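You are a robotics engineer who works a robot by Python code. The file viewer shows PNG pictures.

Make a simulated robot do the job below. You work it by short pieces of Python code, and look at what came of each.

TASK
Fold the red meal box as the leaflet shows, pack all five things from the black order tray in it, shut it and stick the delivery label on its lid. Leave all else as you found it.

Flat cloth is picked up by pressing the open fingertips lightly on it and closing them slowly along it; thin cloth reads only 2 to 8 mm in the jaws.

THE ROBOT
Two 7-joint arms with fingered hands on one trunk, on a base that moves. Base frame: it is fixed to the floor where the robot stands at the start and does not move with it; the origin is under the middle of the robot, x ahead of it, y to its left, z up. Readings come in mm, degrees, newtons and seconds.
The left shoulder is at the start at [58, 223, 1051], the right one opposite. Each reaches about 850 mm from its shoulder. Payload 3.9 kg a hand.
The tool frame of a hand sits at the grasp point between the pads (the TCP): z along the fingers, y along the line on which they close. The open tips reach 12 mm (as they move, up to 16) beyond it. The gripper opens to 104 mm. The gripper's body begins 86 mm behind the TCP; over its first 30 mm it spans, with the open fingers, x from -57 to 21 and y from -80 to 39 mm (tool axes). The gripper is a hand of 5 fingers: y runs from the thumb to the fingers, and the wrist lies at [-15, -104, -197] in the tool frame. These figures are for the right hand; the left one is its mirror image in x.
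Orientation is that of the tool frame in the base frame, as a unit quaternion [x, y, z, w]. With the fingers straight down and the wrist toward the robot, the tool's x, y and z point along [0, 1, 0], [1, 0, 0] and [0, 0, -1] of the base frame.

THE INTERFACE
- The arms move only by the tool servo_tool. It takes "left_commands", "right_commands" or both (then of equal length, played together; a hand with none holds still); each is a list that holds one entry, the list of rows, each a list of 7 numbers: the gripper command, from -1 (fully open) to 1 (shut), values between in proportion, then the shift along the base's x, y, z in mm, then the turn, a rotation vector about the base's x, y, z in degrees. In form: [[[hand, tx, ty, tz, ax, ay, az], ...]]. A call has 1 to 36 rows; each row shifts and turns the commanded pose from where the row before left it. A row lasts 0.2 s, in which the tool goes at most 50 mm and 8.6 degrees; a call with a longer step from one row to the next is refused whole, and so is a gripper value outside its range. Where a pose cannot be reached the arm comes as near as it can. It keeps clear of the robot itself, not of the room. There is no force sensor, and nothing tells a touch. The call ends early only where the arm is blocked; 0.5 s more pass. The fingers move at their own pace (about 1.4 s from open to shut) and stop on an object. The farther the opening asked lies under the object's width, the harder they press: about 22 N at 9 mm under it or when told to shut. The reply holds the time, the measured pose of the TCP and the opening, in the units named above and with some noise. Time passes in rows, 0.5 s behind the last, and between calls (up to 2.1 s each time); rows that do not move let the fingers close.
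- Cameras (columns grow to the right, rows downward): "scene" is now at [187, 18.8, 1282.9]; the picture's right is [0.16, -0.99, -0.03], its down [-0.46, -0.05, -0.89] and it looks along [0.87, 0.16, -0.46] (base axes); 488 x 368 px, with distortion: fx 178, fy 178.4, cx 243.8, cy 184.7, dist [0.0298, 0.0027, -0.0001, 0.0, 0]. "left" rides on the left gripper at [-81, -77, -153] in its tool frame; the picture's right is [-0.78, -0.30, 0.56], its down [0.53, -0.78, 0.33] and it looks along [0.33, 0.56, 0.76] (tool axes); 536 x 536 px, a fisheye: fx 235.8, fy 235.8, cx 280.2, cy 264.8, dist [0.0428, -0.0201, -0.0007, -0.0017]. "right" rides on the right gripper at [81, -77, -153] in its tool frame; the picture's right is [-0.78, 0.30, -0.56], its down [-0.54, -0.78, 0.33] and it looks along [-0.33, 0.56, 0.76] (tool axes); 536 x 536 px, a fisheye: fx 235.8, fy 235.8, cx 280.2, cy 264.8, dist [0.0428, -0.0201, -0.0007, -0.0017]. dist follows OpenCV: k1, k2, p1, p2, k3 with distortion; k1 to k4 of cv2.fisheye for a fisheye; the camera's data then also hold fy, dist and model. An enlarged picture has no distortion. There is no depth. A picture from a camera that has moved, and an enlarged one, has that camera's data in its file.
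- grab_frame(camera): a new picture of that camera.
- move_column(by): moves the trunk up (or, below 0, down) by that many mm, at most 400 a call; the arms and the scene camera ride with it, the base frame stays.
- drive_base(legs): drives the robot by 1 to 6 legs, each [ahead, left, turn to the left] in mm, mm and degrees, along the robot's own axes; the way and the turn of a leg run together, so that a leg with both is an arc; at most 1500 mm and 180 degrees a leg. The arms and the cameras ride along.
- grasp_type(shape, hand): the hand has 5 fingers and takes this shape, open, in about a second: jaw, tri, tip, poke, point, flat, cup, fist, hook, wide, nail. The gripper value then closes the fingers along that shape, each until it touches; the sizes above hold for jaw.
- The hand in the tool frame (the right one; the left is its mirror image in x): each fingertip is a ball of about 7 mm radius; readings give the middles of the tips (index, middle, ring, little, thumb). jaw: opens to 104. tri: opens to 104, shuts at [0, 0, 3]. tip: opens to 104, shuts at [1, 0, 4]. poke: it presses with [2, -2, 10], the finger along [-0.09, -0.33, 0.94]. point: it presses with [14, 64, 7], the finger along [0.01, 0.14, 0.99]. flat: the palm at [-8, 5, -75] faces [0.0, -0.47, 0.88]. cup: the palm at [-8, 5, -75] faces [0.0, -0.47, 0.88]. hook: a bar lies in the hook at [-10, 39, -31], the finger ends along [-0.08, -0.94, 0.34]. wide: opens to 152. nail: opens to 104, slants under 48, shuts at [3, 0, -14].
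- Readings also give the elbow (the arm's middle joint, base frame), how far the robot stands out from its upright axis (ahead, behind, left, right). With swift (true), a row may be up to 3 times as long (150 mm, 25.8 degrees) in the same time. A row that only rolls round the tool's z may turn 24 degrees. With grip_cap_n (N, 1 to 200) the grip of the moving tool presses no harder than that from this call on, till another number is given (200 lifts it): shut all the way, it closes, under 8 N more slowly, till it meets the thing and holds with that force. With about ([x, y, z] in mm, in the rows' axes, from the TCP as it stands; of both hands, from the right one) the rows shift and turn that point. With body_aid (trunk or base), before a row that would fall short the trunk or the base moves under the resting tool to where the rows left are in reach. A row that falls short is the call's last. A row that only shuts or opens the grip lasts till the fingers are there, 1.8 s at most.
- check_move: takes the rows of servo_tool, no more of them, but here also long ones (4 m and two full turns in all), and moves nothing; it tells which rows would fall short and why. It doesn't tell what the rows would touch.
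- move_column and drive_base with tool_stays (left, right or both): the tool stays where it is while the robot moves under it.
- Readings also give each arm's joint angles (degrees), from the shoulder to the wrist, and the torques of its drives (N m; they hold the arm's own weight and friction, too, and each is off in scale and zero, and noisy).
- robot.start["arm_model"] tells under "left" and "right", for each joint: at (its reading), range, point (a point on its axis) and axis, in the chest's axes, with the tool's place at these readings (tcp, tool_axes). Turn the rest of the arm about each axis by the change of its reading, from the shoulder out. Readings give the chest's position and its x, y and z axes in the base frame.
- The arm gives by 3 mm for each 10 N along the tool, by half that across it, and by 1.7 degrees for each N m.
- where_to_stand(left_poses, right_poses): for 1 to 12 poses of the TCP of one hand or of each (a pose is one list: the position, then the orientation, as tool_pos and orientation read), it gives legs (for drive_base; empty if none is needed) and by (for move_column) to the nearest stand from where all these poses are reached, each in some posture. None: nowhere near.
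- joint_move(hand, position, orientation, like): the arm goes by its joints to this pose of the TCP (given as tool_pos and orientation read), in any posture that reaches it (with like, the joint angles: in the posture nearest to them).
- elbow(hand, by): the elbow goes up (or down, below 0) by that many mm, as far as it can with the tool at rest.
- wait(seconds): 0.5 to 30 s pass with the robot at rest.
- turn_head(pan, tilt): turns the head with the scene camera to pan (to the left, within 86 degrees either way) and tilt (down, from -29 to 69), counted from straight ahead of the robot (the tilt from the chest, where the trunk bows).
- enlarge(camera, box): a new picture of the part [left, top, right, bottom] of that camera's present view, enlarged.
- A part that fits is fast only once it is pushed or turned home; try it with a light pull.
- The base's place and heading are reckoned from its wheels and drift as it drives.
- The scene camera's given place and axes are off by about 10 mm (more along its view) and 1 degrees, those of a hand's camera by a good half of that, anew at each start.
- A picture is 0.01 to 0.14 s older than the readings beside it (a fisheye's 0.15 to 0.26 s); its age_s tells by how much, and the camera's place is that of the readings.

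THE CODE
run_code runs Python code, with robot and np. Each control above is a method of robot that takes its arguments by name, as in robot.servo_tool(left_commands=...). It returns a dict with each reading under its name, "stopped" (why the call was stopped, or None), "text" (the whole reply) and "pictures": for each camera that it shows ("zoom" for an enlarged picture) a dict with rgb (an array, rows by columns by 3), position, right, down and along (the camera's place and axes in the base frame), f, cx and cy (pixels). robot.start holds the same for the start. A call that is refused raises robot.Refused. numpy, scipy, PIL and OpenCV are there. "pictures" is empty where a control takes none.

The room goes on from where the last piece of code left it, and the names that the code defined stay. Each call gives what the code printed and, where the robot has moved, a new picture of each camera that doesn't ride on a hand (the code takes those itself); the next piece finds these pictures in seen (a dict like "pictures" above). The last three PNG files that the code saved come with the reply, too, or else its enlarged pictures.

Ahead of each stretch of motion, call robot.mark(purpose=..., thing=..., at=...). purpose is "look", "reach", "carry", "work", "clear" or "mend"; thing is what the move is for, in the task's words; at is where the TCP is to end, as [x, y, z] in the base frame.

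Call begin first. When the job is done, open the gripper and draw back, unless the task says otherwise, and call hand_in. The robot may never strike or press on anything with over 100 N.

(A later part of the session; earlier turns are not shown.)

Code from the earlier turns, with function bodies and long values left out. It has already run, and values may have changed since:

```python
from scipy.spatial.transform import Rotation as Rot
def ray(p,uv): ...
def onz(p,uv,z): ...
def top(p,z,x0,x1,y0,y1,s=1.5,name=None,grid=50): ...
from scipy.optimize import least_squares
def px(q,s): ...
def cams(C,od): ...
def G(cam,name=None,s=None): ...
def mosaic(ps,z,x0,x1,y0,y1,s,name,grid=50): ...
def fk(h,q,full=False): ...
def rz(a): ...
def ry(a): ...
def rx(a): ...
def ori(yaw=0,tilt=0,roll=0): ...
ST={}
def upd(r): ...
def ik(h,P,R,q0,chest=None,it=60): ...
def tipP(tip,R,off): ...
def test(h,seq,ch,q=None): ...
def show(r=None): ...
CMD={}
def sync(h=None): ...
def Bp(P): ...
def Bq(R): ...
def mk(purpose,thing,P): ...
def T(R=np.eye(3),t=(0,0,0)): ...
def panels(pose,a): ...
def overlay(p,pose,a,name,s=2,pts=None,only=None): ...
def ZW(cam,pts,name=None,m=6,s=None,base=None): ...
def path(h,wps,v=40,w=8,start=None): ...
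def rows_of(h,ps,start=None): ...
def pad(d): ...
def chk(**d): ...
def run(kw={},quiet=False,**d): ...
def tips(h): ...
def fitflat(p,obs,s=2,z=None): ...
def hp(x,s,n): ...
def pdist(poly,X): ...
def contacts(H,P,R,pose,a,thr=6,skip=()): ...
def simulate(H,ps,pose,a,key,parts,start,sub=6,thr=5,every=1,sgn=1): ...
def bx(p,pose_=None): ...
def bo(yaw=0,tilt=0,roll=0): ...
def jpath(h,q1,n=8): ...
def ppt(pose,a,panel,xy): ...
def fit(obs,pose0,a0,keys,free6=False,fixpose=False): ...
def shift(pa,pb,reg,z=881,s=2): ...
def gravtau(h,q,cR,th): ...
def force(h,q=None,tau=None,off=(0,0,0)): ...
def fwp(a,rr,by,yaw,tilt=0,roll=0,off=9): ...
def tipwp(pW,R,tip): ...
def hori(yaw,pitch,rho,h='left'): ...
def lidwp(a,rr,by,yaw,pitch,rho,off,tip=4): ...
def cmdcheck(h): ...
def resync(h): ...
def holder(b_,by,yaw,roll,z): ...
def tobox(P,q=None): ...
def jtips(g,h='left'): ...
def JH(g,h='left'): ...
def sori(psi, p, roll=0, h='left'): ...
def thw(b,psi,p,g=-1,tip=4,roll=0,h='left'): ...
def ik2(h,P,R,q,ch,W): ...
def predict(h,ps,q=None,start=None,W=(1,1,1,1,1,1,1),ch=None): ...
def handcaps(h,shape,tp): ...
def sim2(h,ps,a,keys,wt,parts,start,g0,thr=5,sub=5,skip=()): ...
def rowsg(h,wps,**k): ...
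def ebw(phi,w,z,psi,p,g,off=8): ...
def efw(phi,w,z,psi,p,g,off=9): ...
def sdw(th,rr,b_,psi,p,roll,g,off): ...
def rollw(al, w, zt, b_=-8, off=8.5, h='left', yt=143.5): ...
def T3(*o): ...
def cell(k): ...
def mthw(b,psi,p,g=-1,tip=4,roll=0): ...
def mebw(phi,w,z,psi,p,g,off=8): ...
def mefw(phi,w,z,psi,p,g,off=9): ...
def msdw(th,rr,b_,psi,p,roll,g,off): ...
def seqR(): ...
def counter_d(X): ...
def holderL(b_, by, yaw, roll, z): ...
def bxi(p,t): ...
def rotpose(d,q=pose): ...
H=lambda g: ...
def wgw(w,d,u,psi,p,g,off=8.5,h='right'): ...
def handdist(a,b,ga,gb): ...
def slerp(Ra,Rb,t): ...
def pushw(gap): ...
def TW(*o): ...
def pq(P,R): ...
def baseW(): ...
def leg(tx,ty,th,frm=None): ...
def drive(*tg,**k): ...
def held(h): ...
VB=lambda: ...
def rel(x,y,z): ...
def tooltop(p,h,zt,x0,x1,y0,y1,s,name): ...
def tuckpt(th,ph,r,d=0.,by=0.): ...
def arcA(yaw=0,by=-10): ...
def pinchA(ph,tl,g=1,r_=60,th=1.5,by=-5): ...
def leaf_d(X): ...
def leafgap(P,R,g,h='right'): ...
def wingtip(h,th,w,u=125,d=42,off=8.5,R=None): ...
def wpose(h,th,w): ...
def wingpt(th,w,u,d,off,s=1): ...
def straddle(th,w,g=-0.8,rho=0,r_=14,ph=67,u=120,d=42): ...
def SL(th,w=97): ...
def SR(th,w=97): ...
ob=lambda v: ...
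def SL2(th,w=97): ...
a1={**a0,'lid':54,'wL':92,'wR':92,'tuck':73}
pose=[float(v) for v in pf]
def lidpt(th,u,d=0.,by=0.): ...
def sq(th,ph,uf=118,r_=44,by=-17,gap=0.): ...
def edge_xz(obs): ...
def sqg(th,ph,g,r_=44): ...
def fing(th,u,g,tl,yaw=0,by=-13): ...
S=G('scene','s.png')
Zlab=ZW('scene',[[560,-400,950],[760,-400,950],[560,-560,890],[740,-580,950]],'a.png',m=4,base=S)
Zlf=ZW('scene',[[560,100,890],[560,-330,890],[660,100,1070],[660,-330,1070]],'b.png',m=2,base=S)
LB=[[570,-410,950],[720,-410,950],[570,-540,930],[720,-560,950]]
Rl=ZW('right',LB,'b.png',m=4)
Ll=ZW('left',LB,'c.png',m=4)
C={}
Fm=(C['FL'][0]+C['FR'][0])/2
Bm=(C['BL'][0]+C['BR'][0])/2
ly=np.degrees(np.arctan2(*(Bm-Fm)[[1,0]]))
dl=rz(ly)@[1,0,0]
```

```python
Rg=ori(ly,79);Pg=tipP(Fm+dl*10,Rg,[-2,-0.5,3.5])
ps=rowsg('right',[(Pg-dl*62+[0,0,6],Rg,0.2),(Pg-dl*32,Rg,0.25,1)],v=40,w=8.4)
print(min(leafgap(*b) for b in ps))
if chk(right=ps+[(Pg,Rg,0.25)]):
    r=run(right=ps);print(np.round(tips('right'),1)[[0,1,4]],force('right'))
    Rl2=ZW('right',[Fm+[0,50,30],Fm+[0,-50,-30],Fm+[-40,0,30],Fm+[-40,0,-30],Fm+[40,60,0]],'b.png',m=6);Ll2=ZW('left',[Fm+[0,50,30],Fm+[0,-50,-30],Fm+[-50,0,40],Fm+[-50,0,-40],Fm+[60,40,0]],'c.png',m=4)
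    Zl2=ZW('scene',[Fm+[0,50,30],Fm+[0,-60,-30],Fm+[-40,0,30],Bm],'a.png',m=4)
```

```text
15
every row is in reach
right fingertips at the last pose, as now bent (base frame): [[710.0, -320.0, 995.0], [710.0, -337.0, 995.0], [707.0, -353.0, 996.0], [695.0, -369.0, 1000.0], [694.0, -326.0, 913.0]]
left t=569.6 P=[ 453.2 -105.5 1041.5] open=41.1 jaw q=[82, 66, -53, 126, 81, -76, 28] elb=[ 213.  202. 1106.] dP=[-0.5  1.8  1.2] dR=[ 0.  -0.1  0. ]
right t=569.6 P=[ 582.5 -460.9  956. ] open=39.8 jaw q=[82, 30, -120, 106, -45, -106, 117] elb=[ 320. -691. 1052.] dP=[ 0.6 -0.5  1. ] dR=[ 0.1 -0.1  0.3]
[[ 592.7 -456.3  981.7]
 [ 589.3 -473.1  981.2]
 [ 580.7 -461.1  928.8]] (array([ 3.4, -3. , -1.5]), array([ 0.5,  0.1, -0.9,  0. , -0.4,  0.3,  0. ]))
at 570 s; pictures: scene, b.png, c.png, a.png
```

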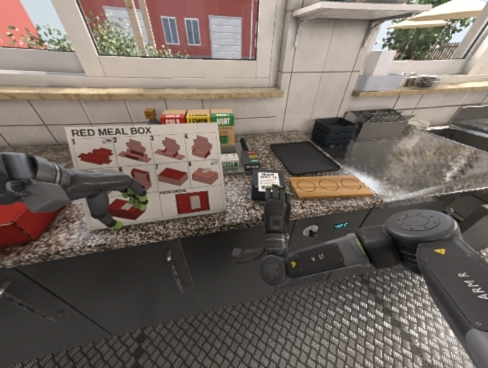

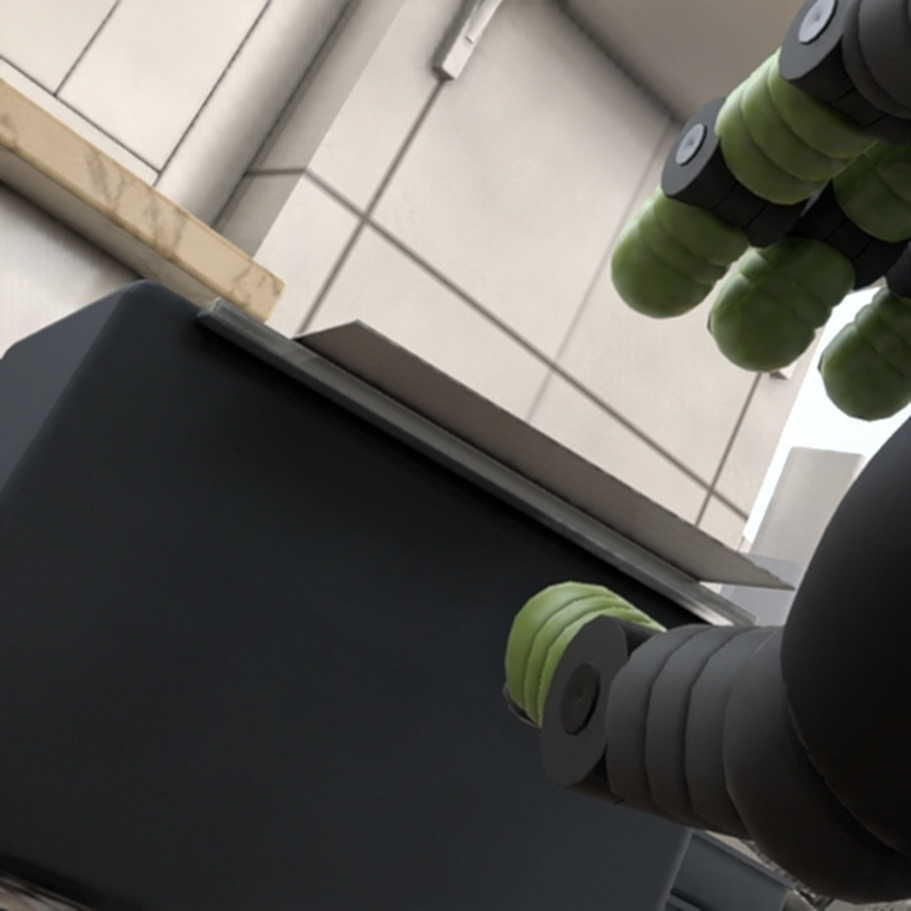

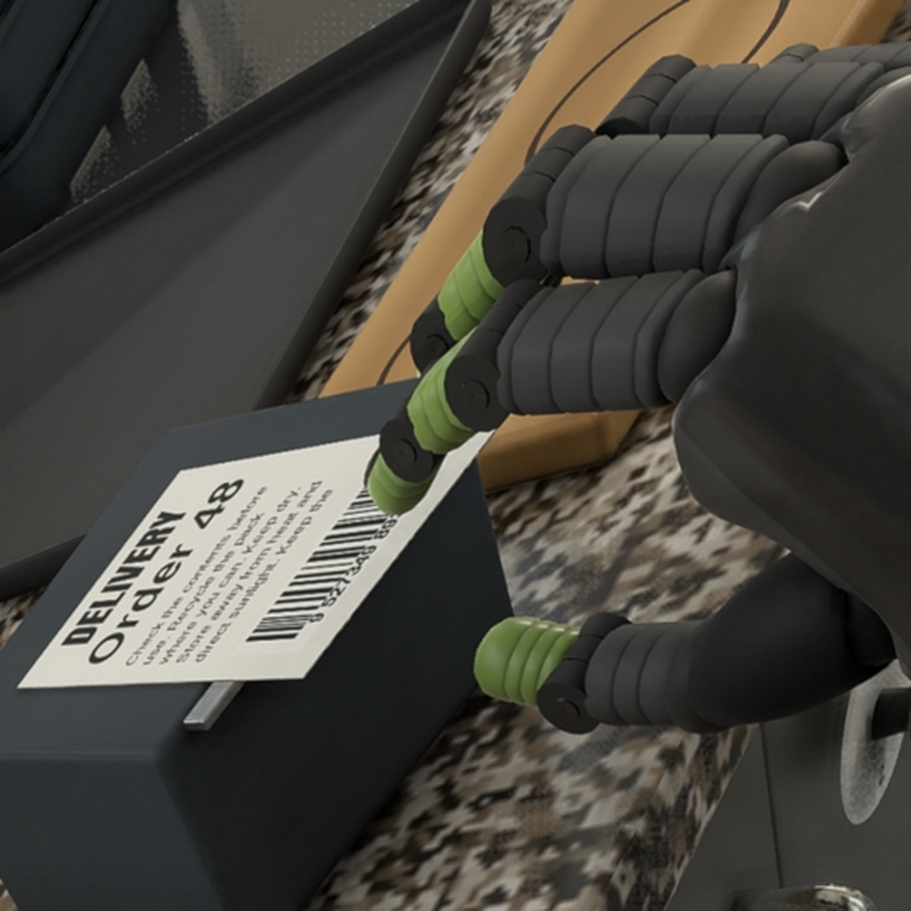

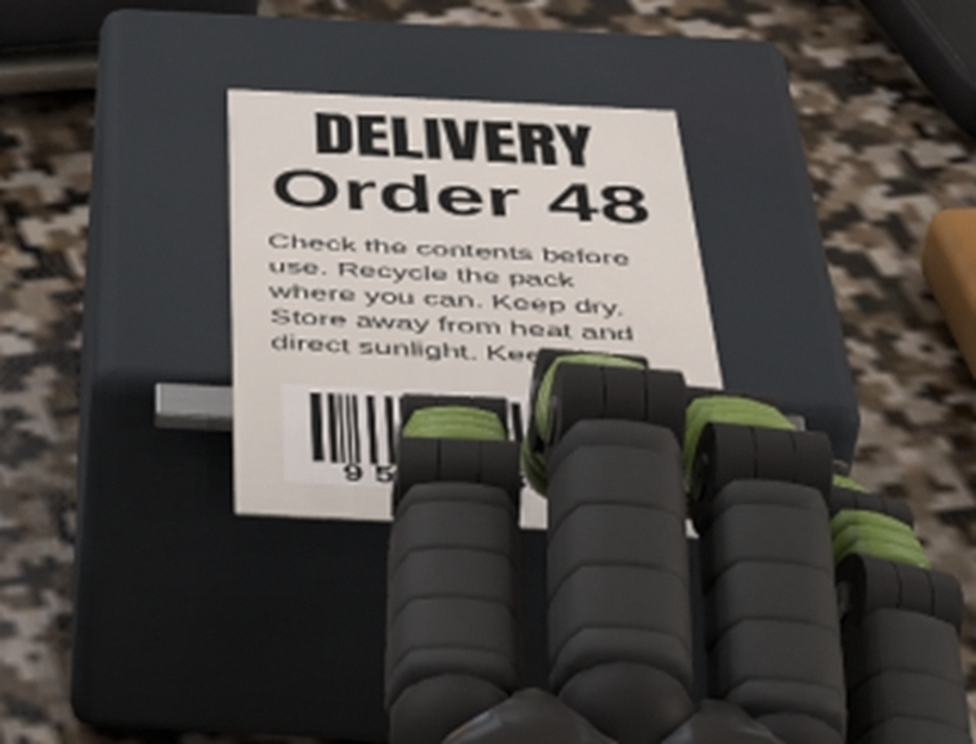

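```python
FL=TW((Rl2,1.7,(357,320)),(Ll2,1.7,(302,679)),(Zl2,2,(236,514)));FR=TW((Rl2,1.7,(795,587)),(Zl2,2,(698,537)));BAR=TW((Rl2,1.7,(217,299)),(Ll2,1.7,(201,726)),(Zl2,2,(156,414)))
print(FL,FR,BAR,TW((Rl2,1.7,(357,320)),(Rl,1.7,(316,362))),TW((Rl2,1.7,(795,587)),(Rl,1.7,(645,579))))
print('thumb',TW((Rl2,1.7,(570,650)),(Ll2,1.7,(512,660))),'index',TW((Rl2,1.7,(664,262)),(Ll2,1.7,(398,482))))
Fm2=(FL[0]+FR[0])/2;print(Fm2,(BAR[0]-Fm2)@dl)
```

```text
(array([ 611.6, -432.2,  955.2]), [1.0, 1.5, 1.1]) (array([ 595.5, -501.2,  955.3]), [2.8, 2.8]) (array([ 638.2, -424.4,  953.9]), [1.2, 1.6, 1.1]) (array([ 611.1, -430.2,  955. ]), [2.5, 2.5]) (array([ 598. , -504.1,  955.2]), [2.2, 2.2])
thumb (array([ 579.9, -460.6,  928.9]), [0.4, 0.4]) index (array([ 592.5, -457.4,  979.1]), [1.5, 1.5])
[ 603.5 -466.7  955.2] 26.30344145348328
at 570 s; pictures: none, as the robot has not moved
```

```python
Pg=tipP(np.array([615.5,-469,954.6]),Rg,[-2,-0.5,3.5])
r=run(right=[(Pg-dl*10,Rg,0.3),(Pg,Rg,0.3),(Pg,Rg,1),(Pg,Rg,1)]);print(np.round(tips('right'),1)[[0,1,4]],force('right'))
mk('carry','delivery label',Pg-dl*60+[0,0,70])
R1=ori(ly,74)
r=run(right=[(Pg+[0,0,6],ori(ly,77),1),(Pg+[0,0,16]-dl*2,R1,1)]);print(np.round(tips('right'),1)[[0,1,4]],force('right'))
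Rl2=ZW('right',[Fm+[0,50,50],Fm+[0,-50,-20],Fm+[-20,0,50],Bm],'b.png',m=6);Ll2=ZW('left',[Fm+[0,50,30],Fm+[0,-50,-30],Fm+[-30,0,50],Bm+[20,50,-20]],'c.png',m=4)
Zl2=ZW('scene',[Fm+[0,50,30],Fm+[0,-60,-30],Fm+[-40,0,30],Bm],'a.png',m=4)
```

```text
left t=572.4 P=[ 453.2 -105.3 1041.3] open=41.1 jaw q=[82, 66, -54, 126, 81, -76, 28] elb=[ 206.  203. 1106.] dP=[-0.6  1.9  1. ] dR=[ 0.  -0.1  0. ]
right t=572.4 P=[ 614.3 -467.6  957.8] open=0.0 jaw q=[80, 31, -115, 100, -46, -99, 118] elb=[ 314. -696. 1041.] dP=[ 1.7 -1.1  2. ] dR=[ 0.  -0.3  0. ]
[[ 619.5 -461.3  960.6]
 [ 616.  -479.1  960.8]
 [ 614.7 -467.5  950.2]] (array([ 4.6, -1.6, -5.8]), array([ 0.3, -0.1, -0.8, -0.4, -0.6, -0.2,  0. ]))
left t=573.4 P=[ 453.1 -105.1 1041.5] open=41.1 jaw q=[82, 66, -54, 126, 81, -76, 28] elb=[ 206.  203. 1106.] dP=[-0.7  2.1  1.2] dR=[ 0.  -0.1  0. ]
right t=573.4 P=[ 610.8 -465.4  971.6] open=0.0 jaw q=[82, 33, -112, 106, -40, -96, 114] elb=[ 312. -706. 1057.] dP=[ 0.2  0.7 -0.2] dR=[-0.  -0.1  0.5]
[[ 616.3 -459.1  974. ]
 [ 612.4 -476.6  973.4]
 [ 610.6 -465.2  964. ]] (array([ 5.2, -2.4, -2.6]), array([ 0.4,  0.1, -0.8, -0.1, -0.5,  0.2,  0.1]))
at 573 s; pictures: scene, b.png, c.png, a.png
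```

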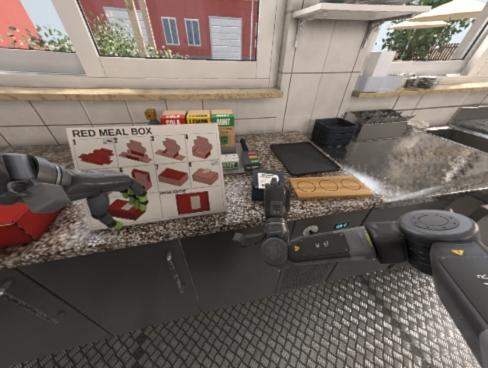

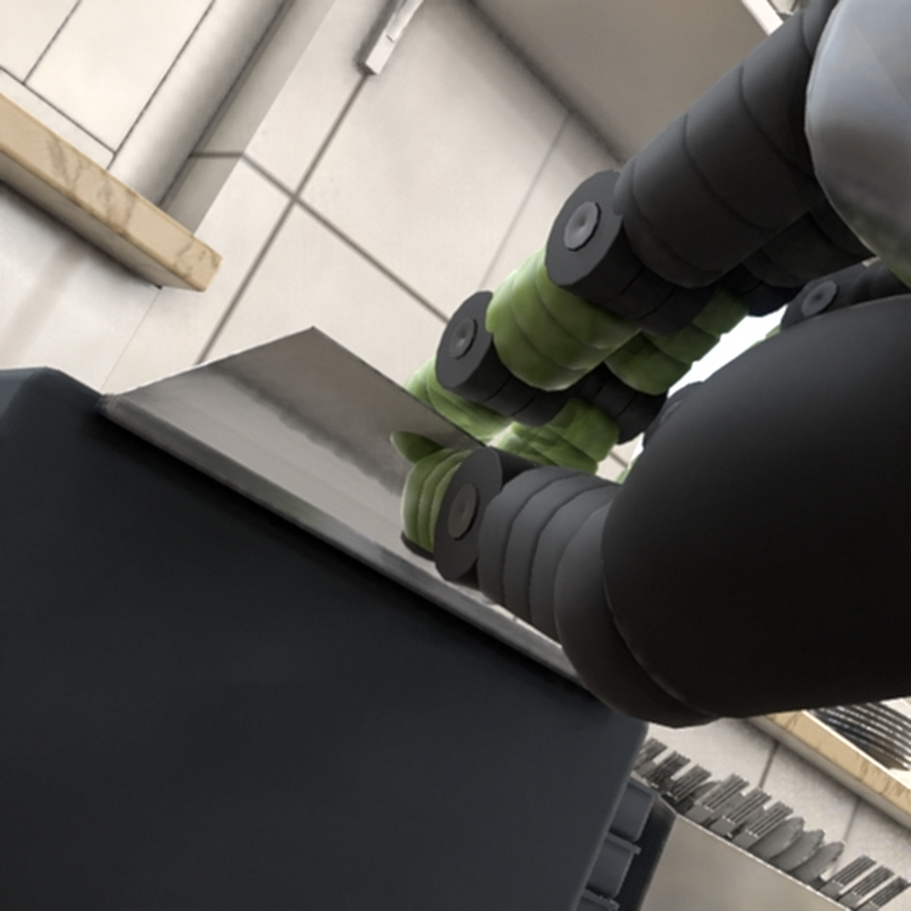

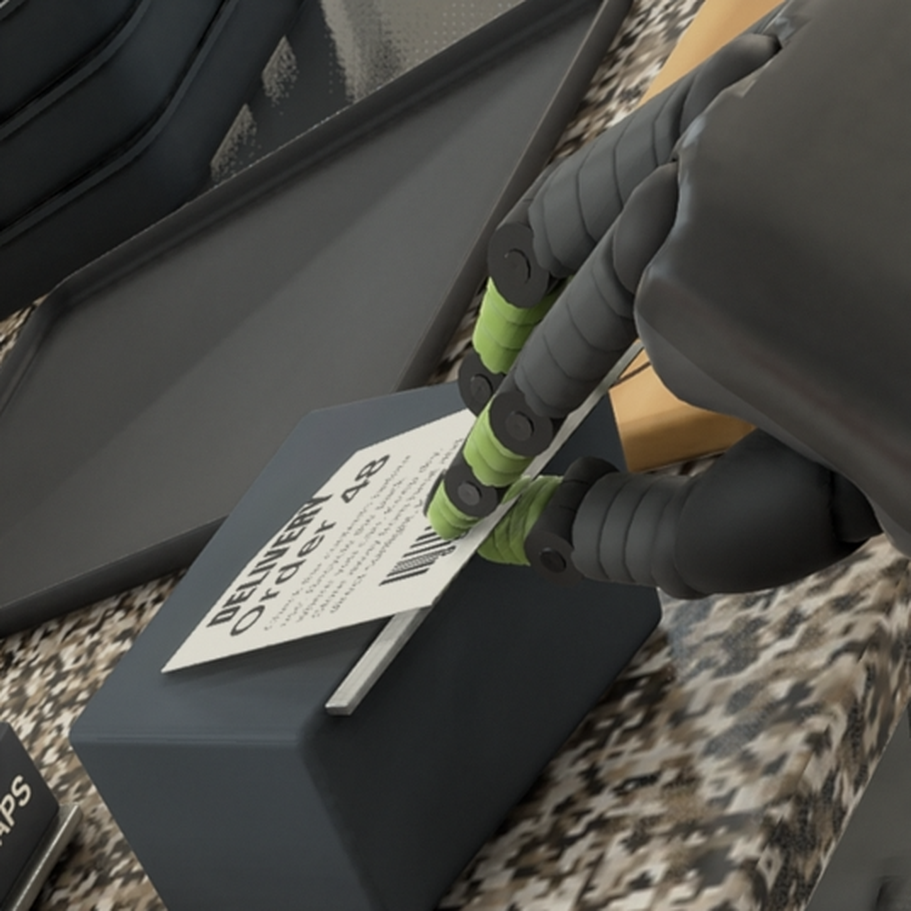

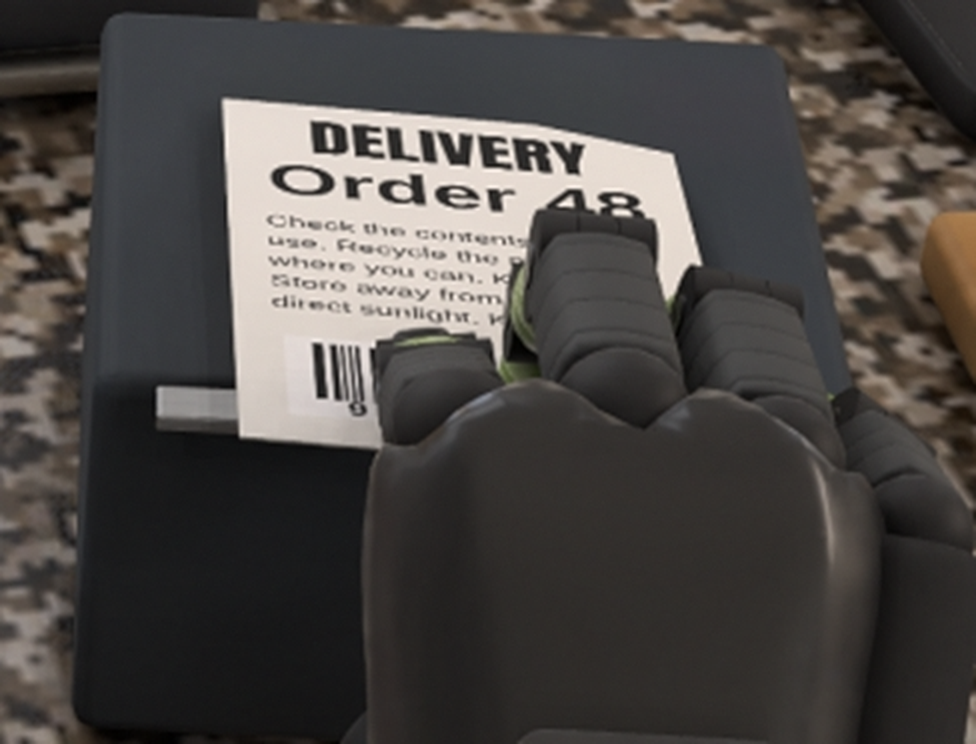

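```python
hd=baseW()[2];Rcar=ori(hd,72);CRt=(rel(470,-105,1060),Rcar,1)
ps=rowsg('right',[(Pg+[0,0,42]-dl*4,ori(ly,75),1,2),(Pg+[-45,15,80],ori(ly+4,74),1,2),CRt],v=32)
for q,e,pts in predict('right',ps)[::2]: print(np.round(q),round(e,1),np.round(pts[3]),np.round(pts[5]))
if chk(right=ps):
    r=run(right=ps);print(ST['r']['right_fingertips'])
    P,R=ST['right'];LP=[P+R@np.array(v) for v in([45,-10,-15],[-45,-10,-15],[45,-40,110],[-45,-40,110],[45,20,110],[-45,20,110])]
    Rl2=ZW('right',LP,'b.png',m=6);Ll2=ZW('left',LP,'c.png',m=6);Zl2=ZW('scene',LP,'a.png',m=6)
```

```text
[  83.   33. -112.  106.  -39.  -96.  113.] 0.0 [ 313. -704. 1063.] [ 393. -441.  937.]
[  86.   36. -111.  114.  -38.  -97.  109.] 0.1 [ 309. -716. 1080.] [ 370. -441.  969.]
[  89.   38. -111.  127.  -37. -101.  104.] 0.2 [ 303. -727. 1093.] [ 319. -438. 1000.]
[  89.   37. -111.  138.  -37. -107.   98.] 0.0 [ 306. -723. 1095.] [ 261. -432. 1022.]
every row is in reach
right fingertips at the last pose, as now bent (base frame): [[564.0, -304.0, 1062.0], [566.0, -322.0, 1062.0], [566.0, -338.0, 1062.0], [558.0, -355.0, 1066.0], [560.0, -311.0, 1053.0]]
left t=575.4 P=[ 453.2 -105.4 1041.3] open=41.1 jaw q=[82, 66, -54, 126, 81, -76, 28] elb=[ 206.  203. 1106.] dP=[-0.6  1.8  1. ] dR=[ 0.2 -0.1  0. ]
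right t=575.4 P=[ 480.1 -425.  1059.1] open=0.0 jaw q=[84, 39, -106, 139, -40, -104, 94] elb=[ 297. -733. 1071.] dP=[-1.2 -2.1 -0.9] dR=[ 0.  -0.   0.3]
[[7.1, 3.5, 3.4], [-10.8, 2.7, 2.9], [-27.2, 2.3, -0.1], [-42.2, 1.7, -12.4], [-0.5, -5.4, 1.6]]
at 575 s; pictures: scene, b.png, c.png, a.png
```

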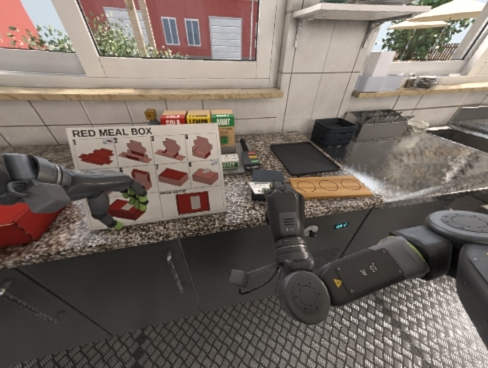

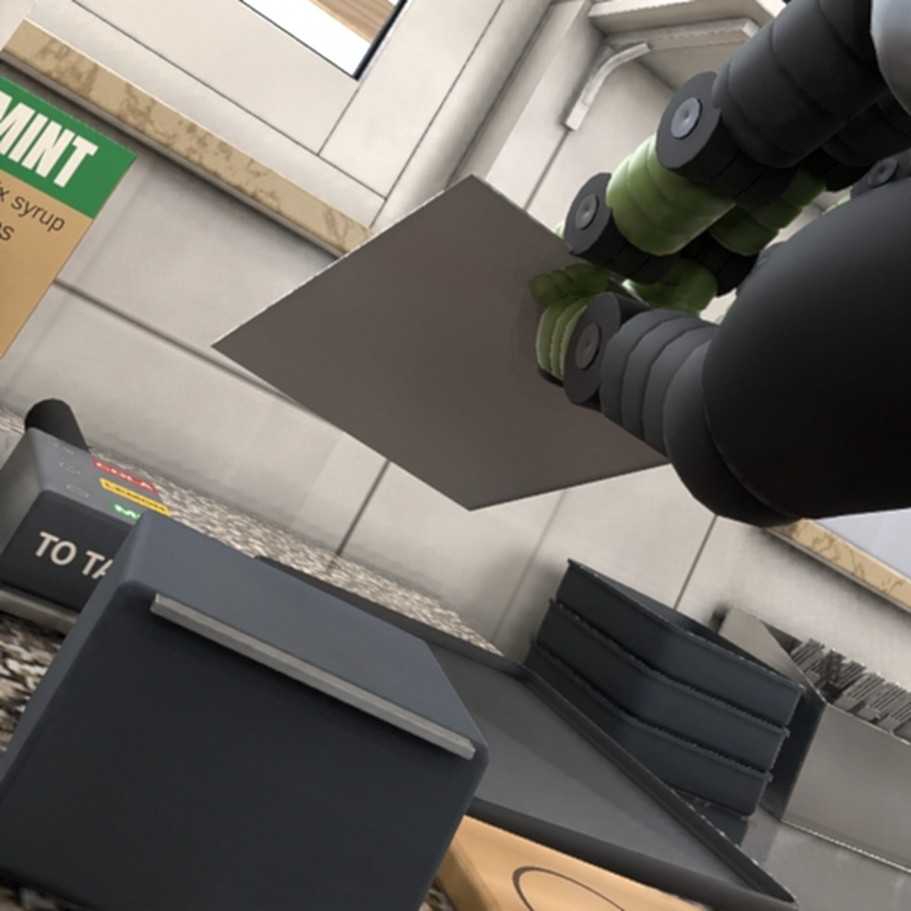

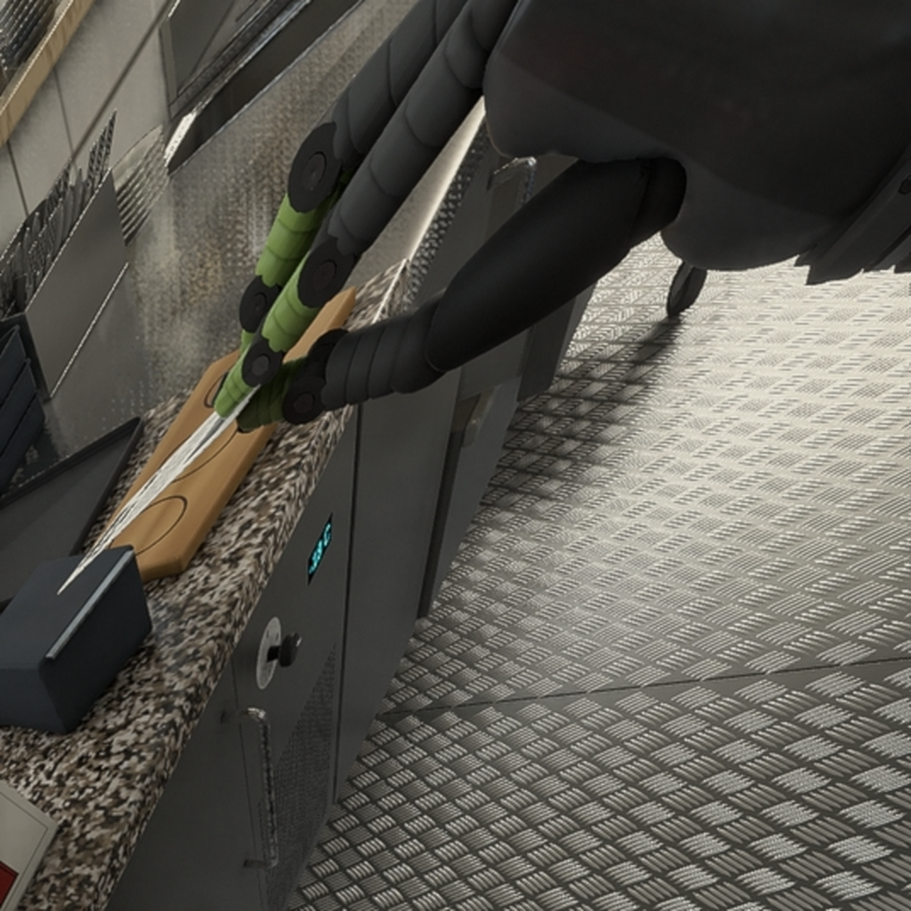

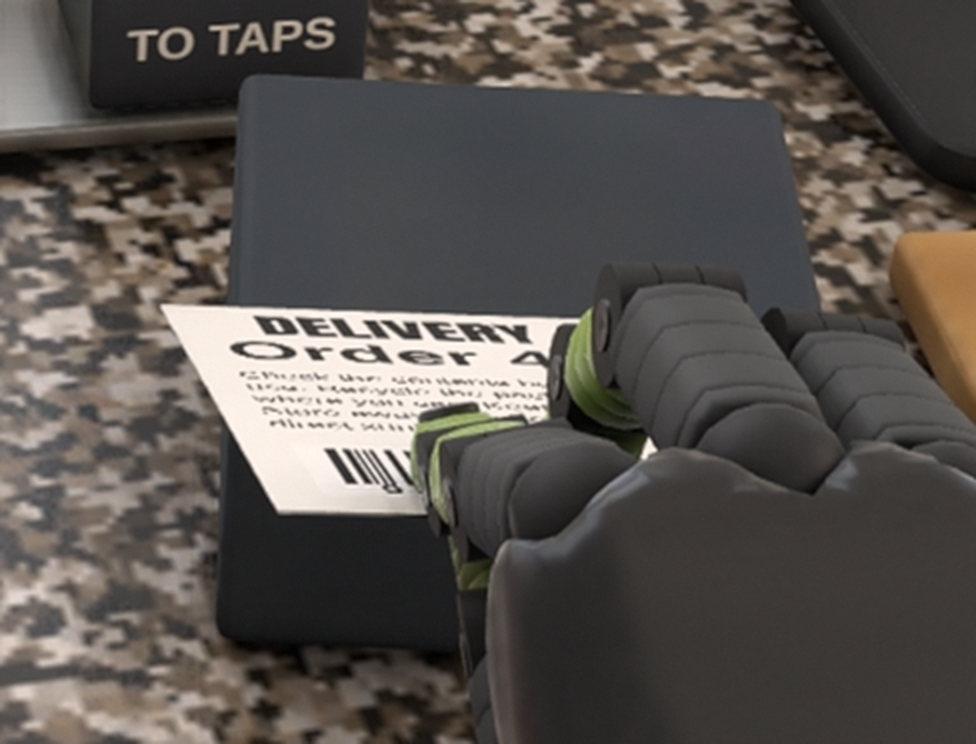

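```python
LC={'FL':(0,38),'FR':(0,-38),'BL':(114.5,38),'BR':(114.5,-38)}
def labfit(obs,h='right'):
    P,R=ST[h];R0_=R@np.array([[0,0,1],[1,0,0],[0,1,0.]]).T;P0=P+R@[-2,0,-8]
    def un(x): return P0+x[:3],Rot.from_rotvec(x[3:]).as_matrix()@R0_
    def f(x):
        p_,R_=un(x);return np.concatenate([np.cross(p_+R_@[*LC[k],0]-p['position'],ray(p,px(q,s))) for p,s,q,k in obs])
    s_=least_squares(f,np.zeros(6));p_,R_=un(s_.x);print('res',np.round(np.linalg.norm(s_.fun.reshape(-1,3),axis=1),1))
    print({k:np.round((p_+R_@[*v,0]-P)@R,1).tolist() for k,v in LC.items()},'ypr',np.round(Rot.from_matrix(R_).as_euler('ZYX',degrees=True),1))
    return R.T@(p_-P),R.T@R_
lp,lR=labfit([(Rl2,1.7,(472,175),'FL'),(Rl2,1.7,(213,345),'BL'),(Rl2,1.7,(470,510),'BR'),(Zl2,2,(278,513),'FL'),(Zl2,2,(160,304),'BL'),(Ll2,1.7,(59,592),'BL')])
print(ST['r']['stands out'])
```

```text
res [0.6 0.7 0.5 0.4 1.  1. ]
{'FL': [34.3, 1.6, -7.3], 'FR': [-41.4, -4.9, -6.6], 'BL': [36.0, -6.6, 106.9], 'BR': [-39.7, -13.1, 107.6]} ypr [-0.3 22.1  5.2]
[499.0, 396.0, 593.0, 484.0]
at 575 s; pictures: none, as the robot has not moved
```

```python
print('leaflet foot',np.round(onz(Zlf,px((933,499),2),886)),np.round(onz(Zlf,px((88,606),2),886)))
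b=baseW();l1=leg(18,275,b[2]);l2=[58.,14.,7.5]
mk('carry','delivery label',[568,338,995])
r=robot.drive_base(legs=[l1,l2]);upd(r)
for h in('left','right'): resync(h)
print(baseW());show()
BV=[bx([-92,140,0]),bx([-92,-140,0]),bx([90,140,90]),bx([90,-140,90])]
Z2=ZW('scene',BV,m=10);a3={**a1,'lid':93,'tuck':92,'wL':90,'wR':90};overlay(Z2,pose,a3,'a.png',only=['F','lid','spL','spR'])
L3=ZW('left',BV,m=10);overlay(L3,pose,a3,'b.png',1.7,only=['F','lid','spL','spR'])
```

```text
leaflet foot [ 591. -318.  886.] [557. 101. 886.]
[ 79.3 296.1   5.7]
left t=580.2 P=[ 483.9  550.1 1041. ] open=41.1 jaw q=[82, 66, -54, 126, 81, -76, 28] elb=[ 204.  825. 1107.] dP=[-1.1  0.3  0.5] dR=[0. 0. 0.]
right t=580.2 P=[ 553.8  240.9 1058.7] open=0.0 jaw q=[84, 39, -106, 139, -40, -104, 94] elb=[ 408.  -88. 1069.] dP=[ 0.5  0.7 -0.2] dR=[0. 0. 0.]
at 580 s; pictures: scene, a.png, b.png
```

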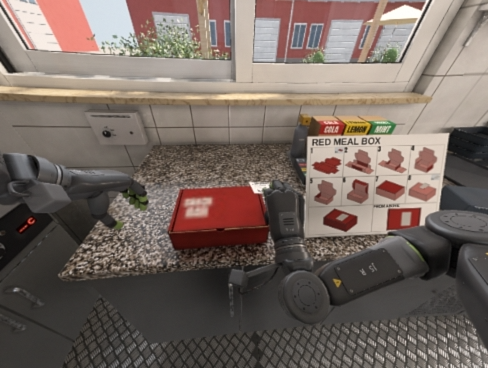

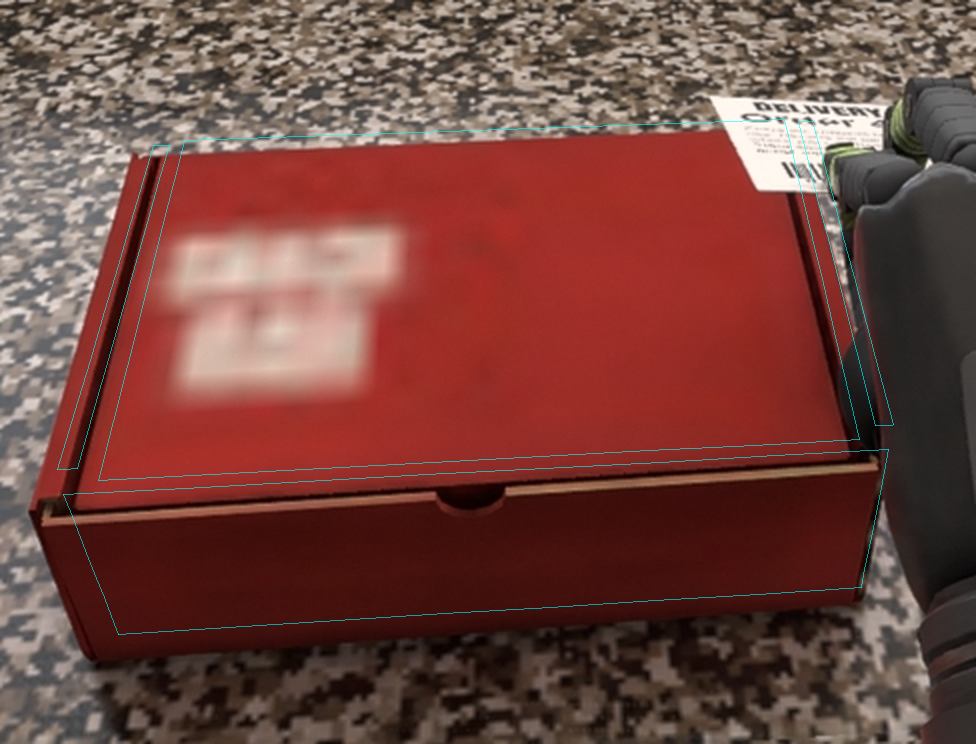

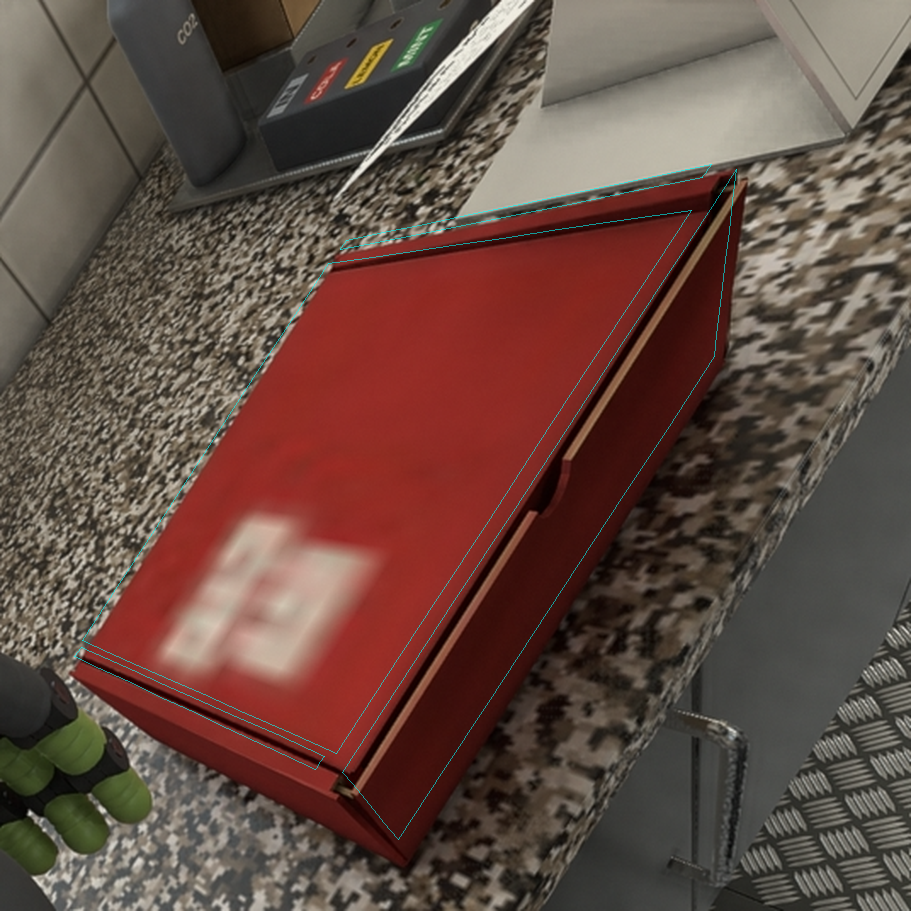

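```python
cs={'BL':((160,157),(82,655)),'FL':((76,510),(343,772)),'FR':((850,456),(708,215)),'wallL':((43,521),(356,797)),'wallR':((877,463),(744,181)),'notchL':((437,497),(535,513)),'notchR':((505,492),(567,459))}
X={}
for k,(a,b) in cs.items(): X[k],rr=TW((Z2,2,a),(L3,1.7,b));print(k,X[k],rr)
yaw=np.degrees(np.arctan2(-(X['wallL']-X['wallR'])[0],(X['wallL']-X['wallR'])[1]));ctr=(X['FL']+X['FR'])/2+(X['BL']-X['FL'])/2
print(yaw,ctr,np.linalg.norm(X['BL']-X['FL']),np.linalg.norm(X['FL']-X['FR']))
obs=[(Z2,2,(43,521),'F',(81,-130)),(Z2,2,(877,463),'F',(81,130)),(L3,1.7,(356,797),'F',(81,-130)),(L3,1.7,(744,181),'F',(81,130)),(Z2,2,(160,157),'lid',(0,123)),(L3,1.7,(82,655),'lid',(0,123)),(L3,1.7,(331,268),'lid',(0,-123))]
pf,af=fit(obs,pose,a3,['F']);pose=[float(v) for v in pf]
print({k:np.round(tobox(v),1).tolist() for k,v in X.items()},np.round(tobox(ctr),1))
top(Z2,962,490,720,200,520,s=3,name='a.png',grid=20)
```

```text
BL [672.6 501.6 964.8] [1.0, 1.0]
FL [508.  482.5 955.7] [1.6, 1.6]
FR [532.4 236.8 959.1] [0.0, 0.0]
wallL [496.  488.1 962.1] [0.5, 0.5]
wallR [525.7 229.2 964. ] [0.0, 0.0]
notchL [509.4 368.8 962.5] [0.2, 0.2]
notchR [511.3 347.5 964.1] [0.7, 0.7]
6.544142298987526 [602.5 369.2 962. ] 165.95415029459193 246.9319946867963
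pose [599.8 369.    6.6] {'F': 86.9, 'B': 88.7, 'wL': 90.0, 'lid': 93.0, 'eBL': 88.0, 'eFL': 88.0, 'SL': 90.0, 'IL': 180.0, 'eBR': 89.0, 'eFR': 89.0, 'SR': 90.0, 'IR': 180.0, 'wR': 90.0, 'tuck': 92.0} res [1.1 0.2 1.2 1.1 0.8 1.5 2.6]
{'BL': [87.5, 123.4, 80.3], 'FL': [-78.2, 123.2, 71.2], 'FR': [-82.1, -123.7, 74.6], 'wallL': [-89.5, 130.2, 77.6], 'wallR': [-89.6, -130.4, 79.5], 'notchL': [-89.8, 10.1, 78.0], 'notchR': [-90.4, -11.3, 79.6]} [ 2.7 -0.1 77.5]
at 580 s; pictures: a.png
```

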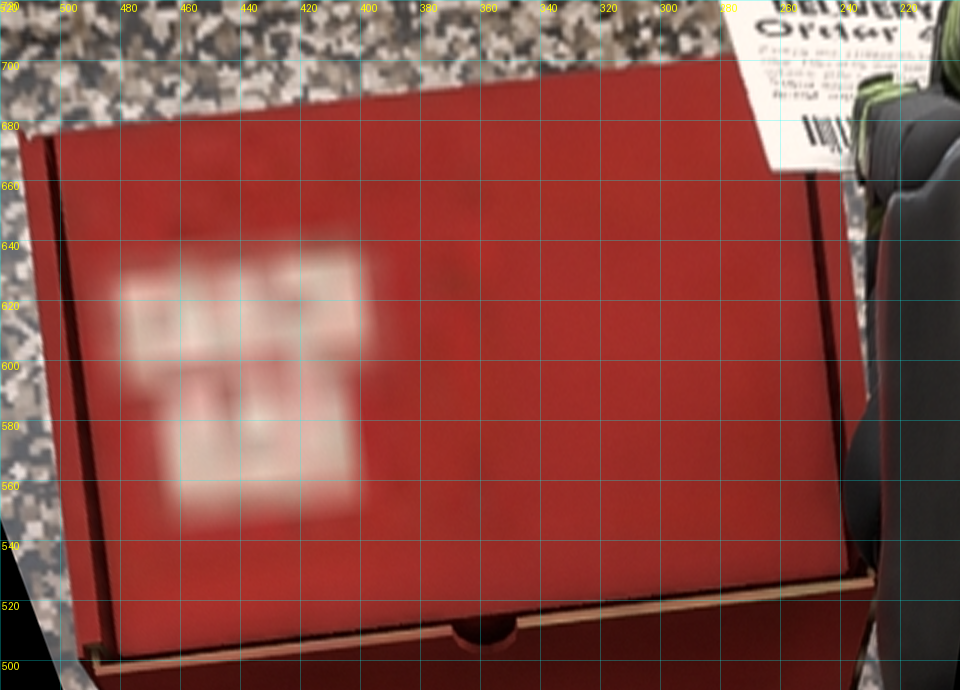

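```python
def labpose(rear,pitch=19.5,yaw=0):
    Rl_=rz(pose[2]+yaw)@ry(pitch);p_=bx(rear)-Rl_@[114.5,0,0];R=Rl_@lR.T;return (p_-R@lp,R,1)
rear=np.array([60.5,-21,79.5])
Ph=labpose(rear+[0,0,9]);Pf=labpose(rear)
RfL=bo(-75,0)
def lfin(b,R=RfL): return (tipP(bx(b),R,jtips(1)[0]),R,1)
Lf=lfin([51.5,-24,88]);Lh=lfin([53,-24,116])
pr=rowsg('right',[(Ph[0]+ob([-6,-25,30]),Ph[1],1),Ph+(2,)],v=36)
pl=rowsg('left',[(bx([10,110,150]),slerp(CMD['left'][1],RfL,.6),0.7),(Lh[0]+ob([0,25,14]),RfL,1),Lh+(1,)],v=42,w=8.4);n=max(len(pl),len(pr))
print(np.round(tobox(Pf[0]),1),contacts(H(1),Pf[0],Pf[1],pose,a3,25),np.round(tobox(Lf[0]+jtips(1)@RfL.T),1),handdist(Lf,Pf,1,1),min(handdist(pl[min(i,len(pl)-1)],pr[min(i,len(pr)-1)],1,1) for i in range(n)))
for h,ps in(('left',pl+[Lf]),('right',pr+[Pf])):
    for q,e,pts in predict(h,ps)[::-3]: print(h,np.round(q),round(e,1),np.round(pts[3]),np.round(pts[5]))
if chk(left=pl+[Lf],right=pr+[pr[-1]]*(len(pl)-len(pr))+[Pf]):
    mk('carry','delivery label',Pf[0])
    r=run(left=pl,right=pr);print(np.round(tobox(tips('left')),1)[[0,1,4]])
    LP=[bx([70,25,79]),bx([70,-65,79]),bx([-50,25,125]),bx([-50,-65,125]),bx([55,-20,125])]
    Rl2=ZW('right',LP,'b.png',m=6);Ll2=ZW('left',LP[:2]+[bx([0,25,100]),bx([0,-65,100]),bx([90,-20,80])],'c.png',m=10);Zl2=ZW('scene',LP+[bx([-90,130,80]),bx([90,-130,80])],'a.png',m=3)
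```

```text
[-40.4 -17.4 117.2] [('F', 'thumb', 17.7), ('lid', 'thumb', 24.5), ('tuck', 'thumb', 24.8)] [[ 51.5 -24.   88. ]
 [ 67.9 -19.6  88. ]
 [ 83.6 -16.4  92. ]
 [ 98.6 -14.5 104. ]
 [ 53.4  -8.   89. ]] 64 69
left [ 86.  17. -63.  66.  90. -76. -29.] 0.1 [ 393.  627. 1086.] [ 632.  462. 1174.]
left [ 88.  26. -61.  76.  91. -79. -22.] 0.0 [ 372.  679. 1101.] [ 599.  518. 1220.]
left [ 84.  47. -57. 102.  86. -76.   2.] 0.0 [ 296.  770. 1096.] [ 496.  586. 1228.]
right [  78.   18. -109.  119.  -45. -106.   92.] 0.0 [ 439.   21. 1029.] [348. 300. 955.]
right [  82.   23. -107.  126.  -42. -106.   90.] 0.1 [ 440.   -7. 1054.] [345. 275. 994.]
every row is in reach
left fingertips at the last pose, as now bent (base frame): [[576.0, 464.0, 973.0], [590.0, 473.0, 973.0], [604.0, 483.0, 977.0], [618.0, 488.0, 989.0], [550.0, 514.0, 974.0]]
right fingertips at the last pose, as now bent (base frame): [[478.0, 465.0, 1003.0], [482.0, 449.0, 1005.0], [484.0, 433.0, 1006.0], [479.0, 415.0, 1010.0], [476.0, 458.0, 996.0]]
left t=582.5 P=[ 656.8  361.5 1004.9] open=0.1 jaw q=[88, 16, -61, 65, 90, -79, -28] elb=[ 395.  626. 1098.] dP=[-1.4  1.5  0.4] dR=[-0.   0.2  0.1]
right t=582.5 P=[ 560.9  345.7 1011.9] open=0.0 jaw q=[70, 21, -100, 120, -51, -100, 85] elb=[421.   6. 994.] dP=[-0.8 -1.4  1.2] dR=[0.3 0.2 0. ]
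[[ 51.4 -21.2 116.5]
 [ 66.8 -13.9 117.6]
 [ 55.  -10.1 117.9]]
at 582 s; pictures: scene, b.png, c.png, a.png
```

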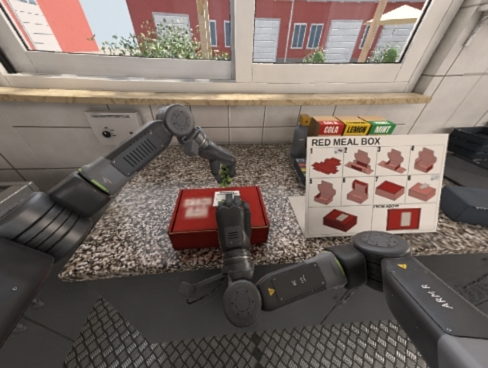

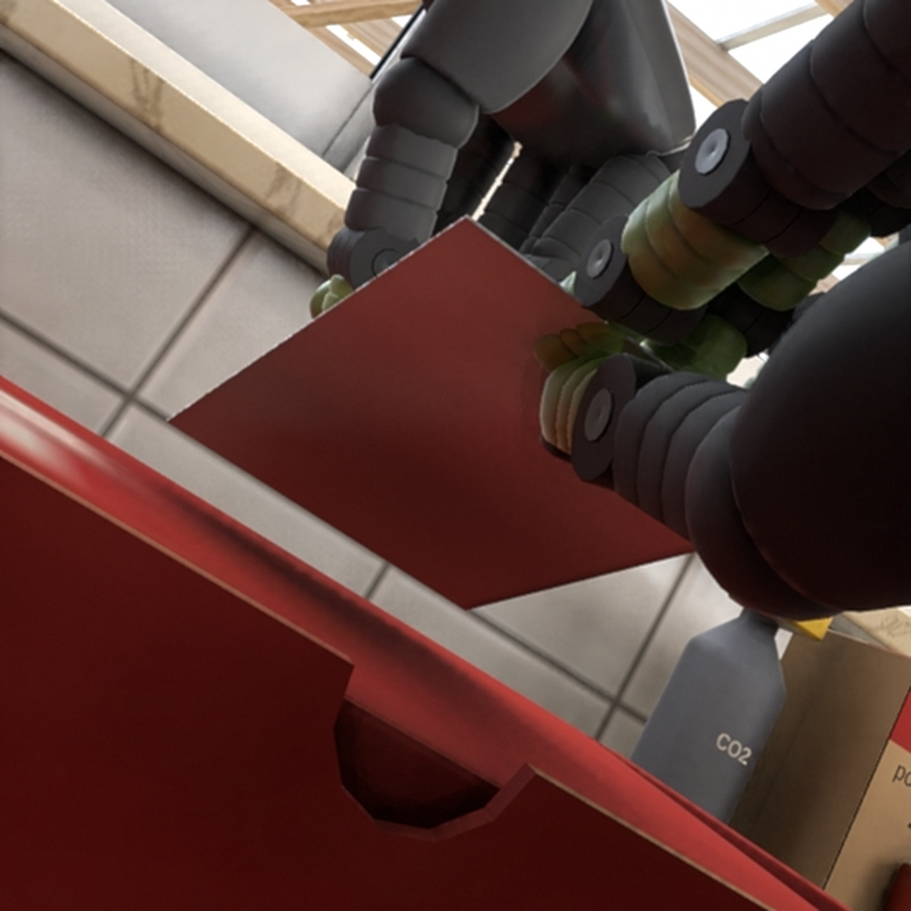

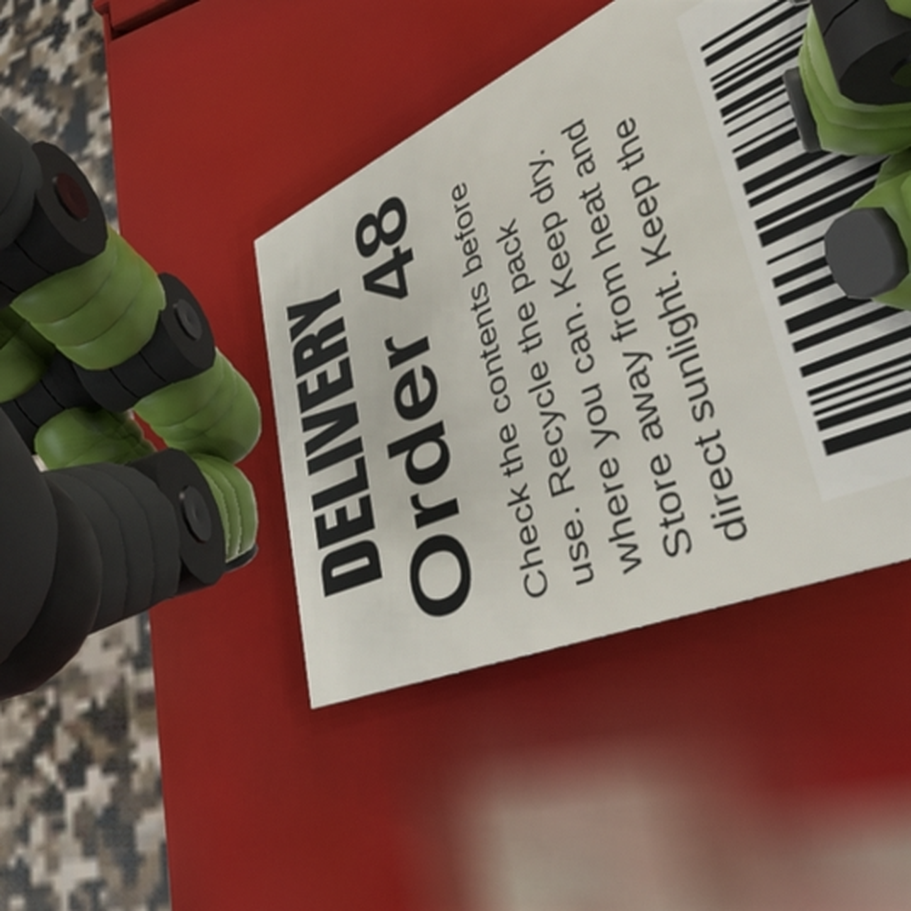

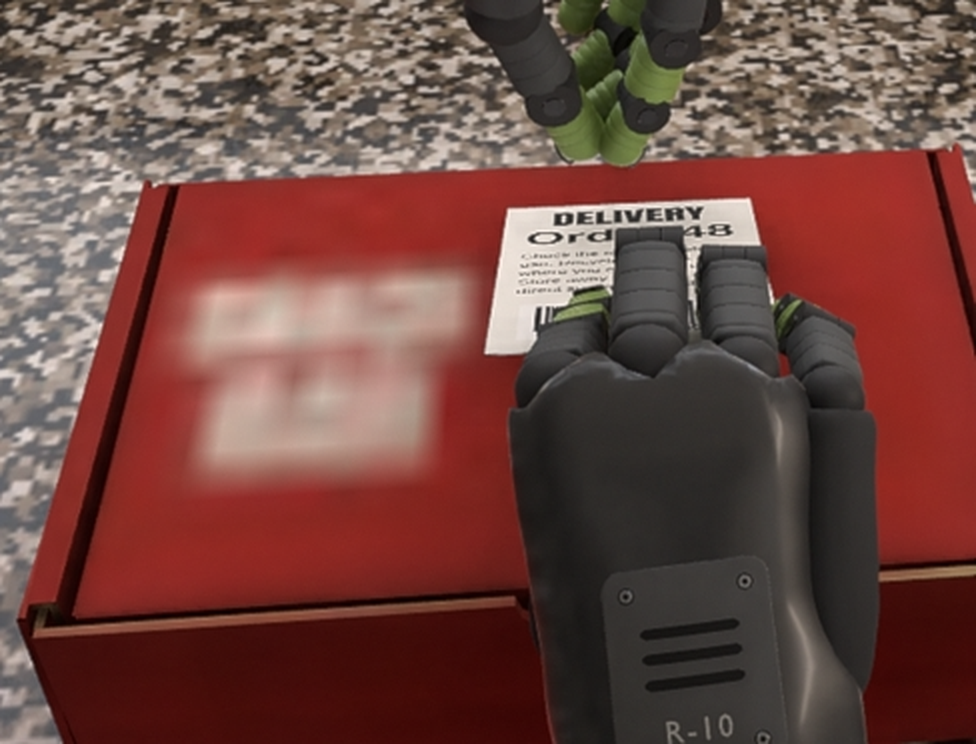

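```python
BLc=TW((Rl2,1.7,(168,420)),(Ll2,1.7,(312,708)),(Zl2,2,(507,209)));BRc=TW((Rl2,1.7,(470,609)),(Ll2,1.7,(255,241)),(Zl2,2,(750,198)));FLc=TW((Rl2,1.7,(468,217)),(Zl2,2,(484,354)))
for v in(BLc,BRc,FLc): print(np.round(tobox(v[0]),1),v[1])
print('lid back edge',edge_xz([(Rl2,1.7,(200,487)),(Rl2,1.7,(400,612)),(Ll2,1.7,(160,720)),(Ll2,1.7,(113,150)),(Zl2,2,(500,170)),(Zl2,2,(750,158))]))
print('front rim',edge_xz([(Rl2,1.7,(250,602)),(Rl2,1.7,(640,835)),(Zl2,2,(400,609))]))
print('left index',np.round(tobox(TW((Ll2,1.7,(212,412)),(Zl2,2,(622,142)))[0]),1))
```

```text
[57.1 14.9 88.8] [0.8, 0.9, 1.4]
[ 56.3 -61.6  89.1] [0.9, 1.0, 1.3]
[-51.5  15.3 129.2] [0.7, 0.7]
lid back edge (array([89.2, 80.3]), array([ 0.7,  0.5,  1. ,  1.4, -1.7, -1.6]))
front rim (array([-89.2,  78.1]), array([ 0., -0.,  0.]))
left index [ 52.3 -22.  116.9]
at 582 s; pictures: none, as the robot has not moved
```

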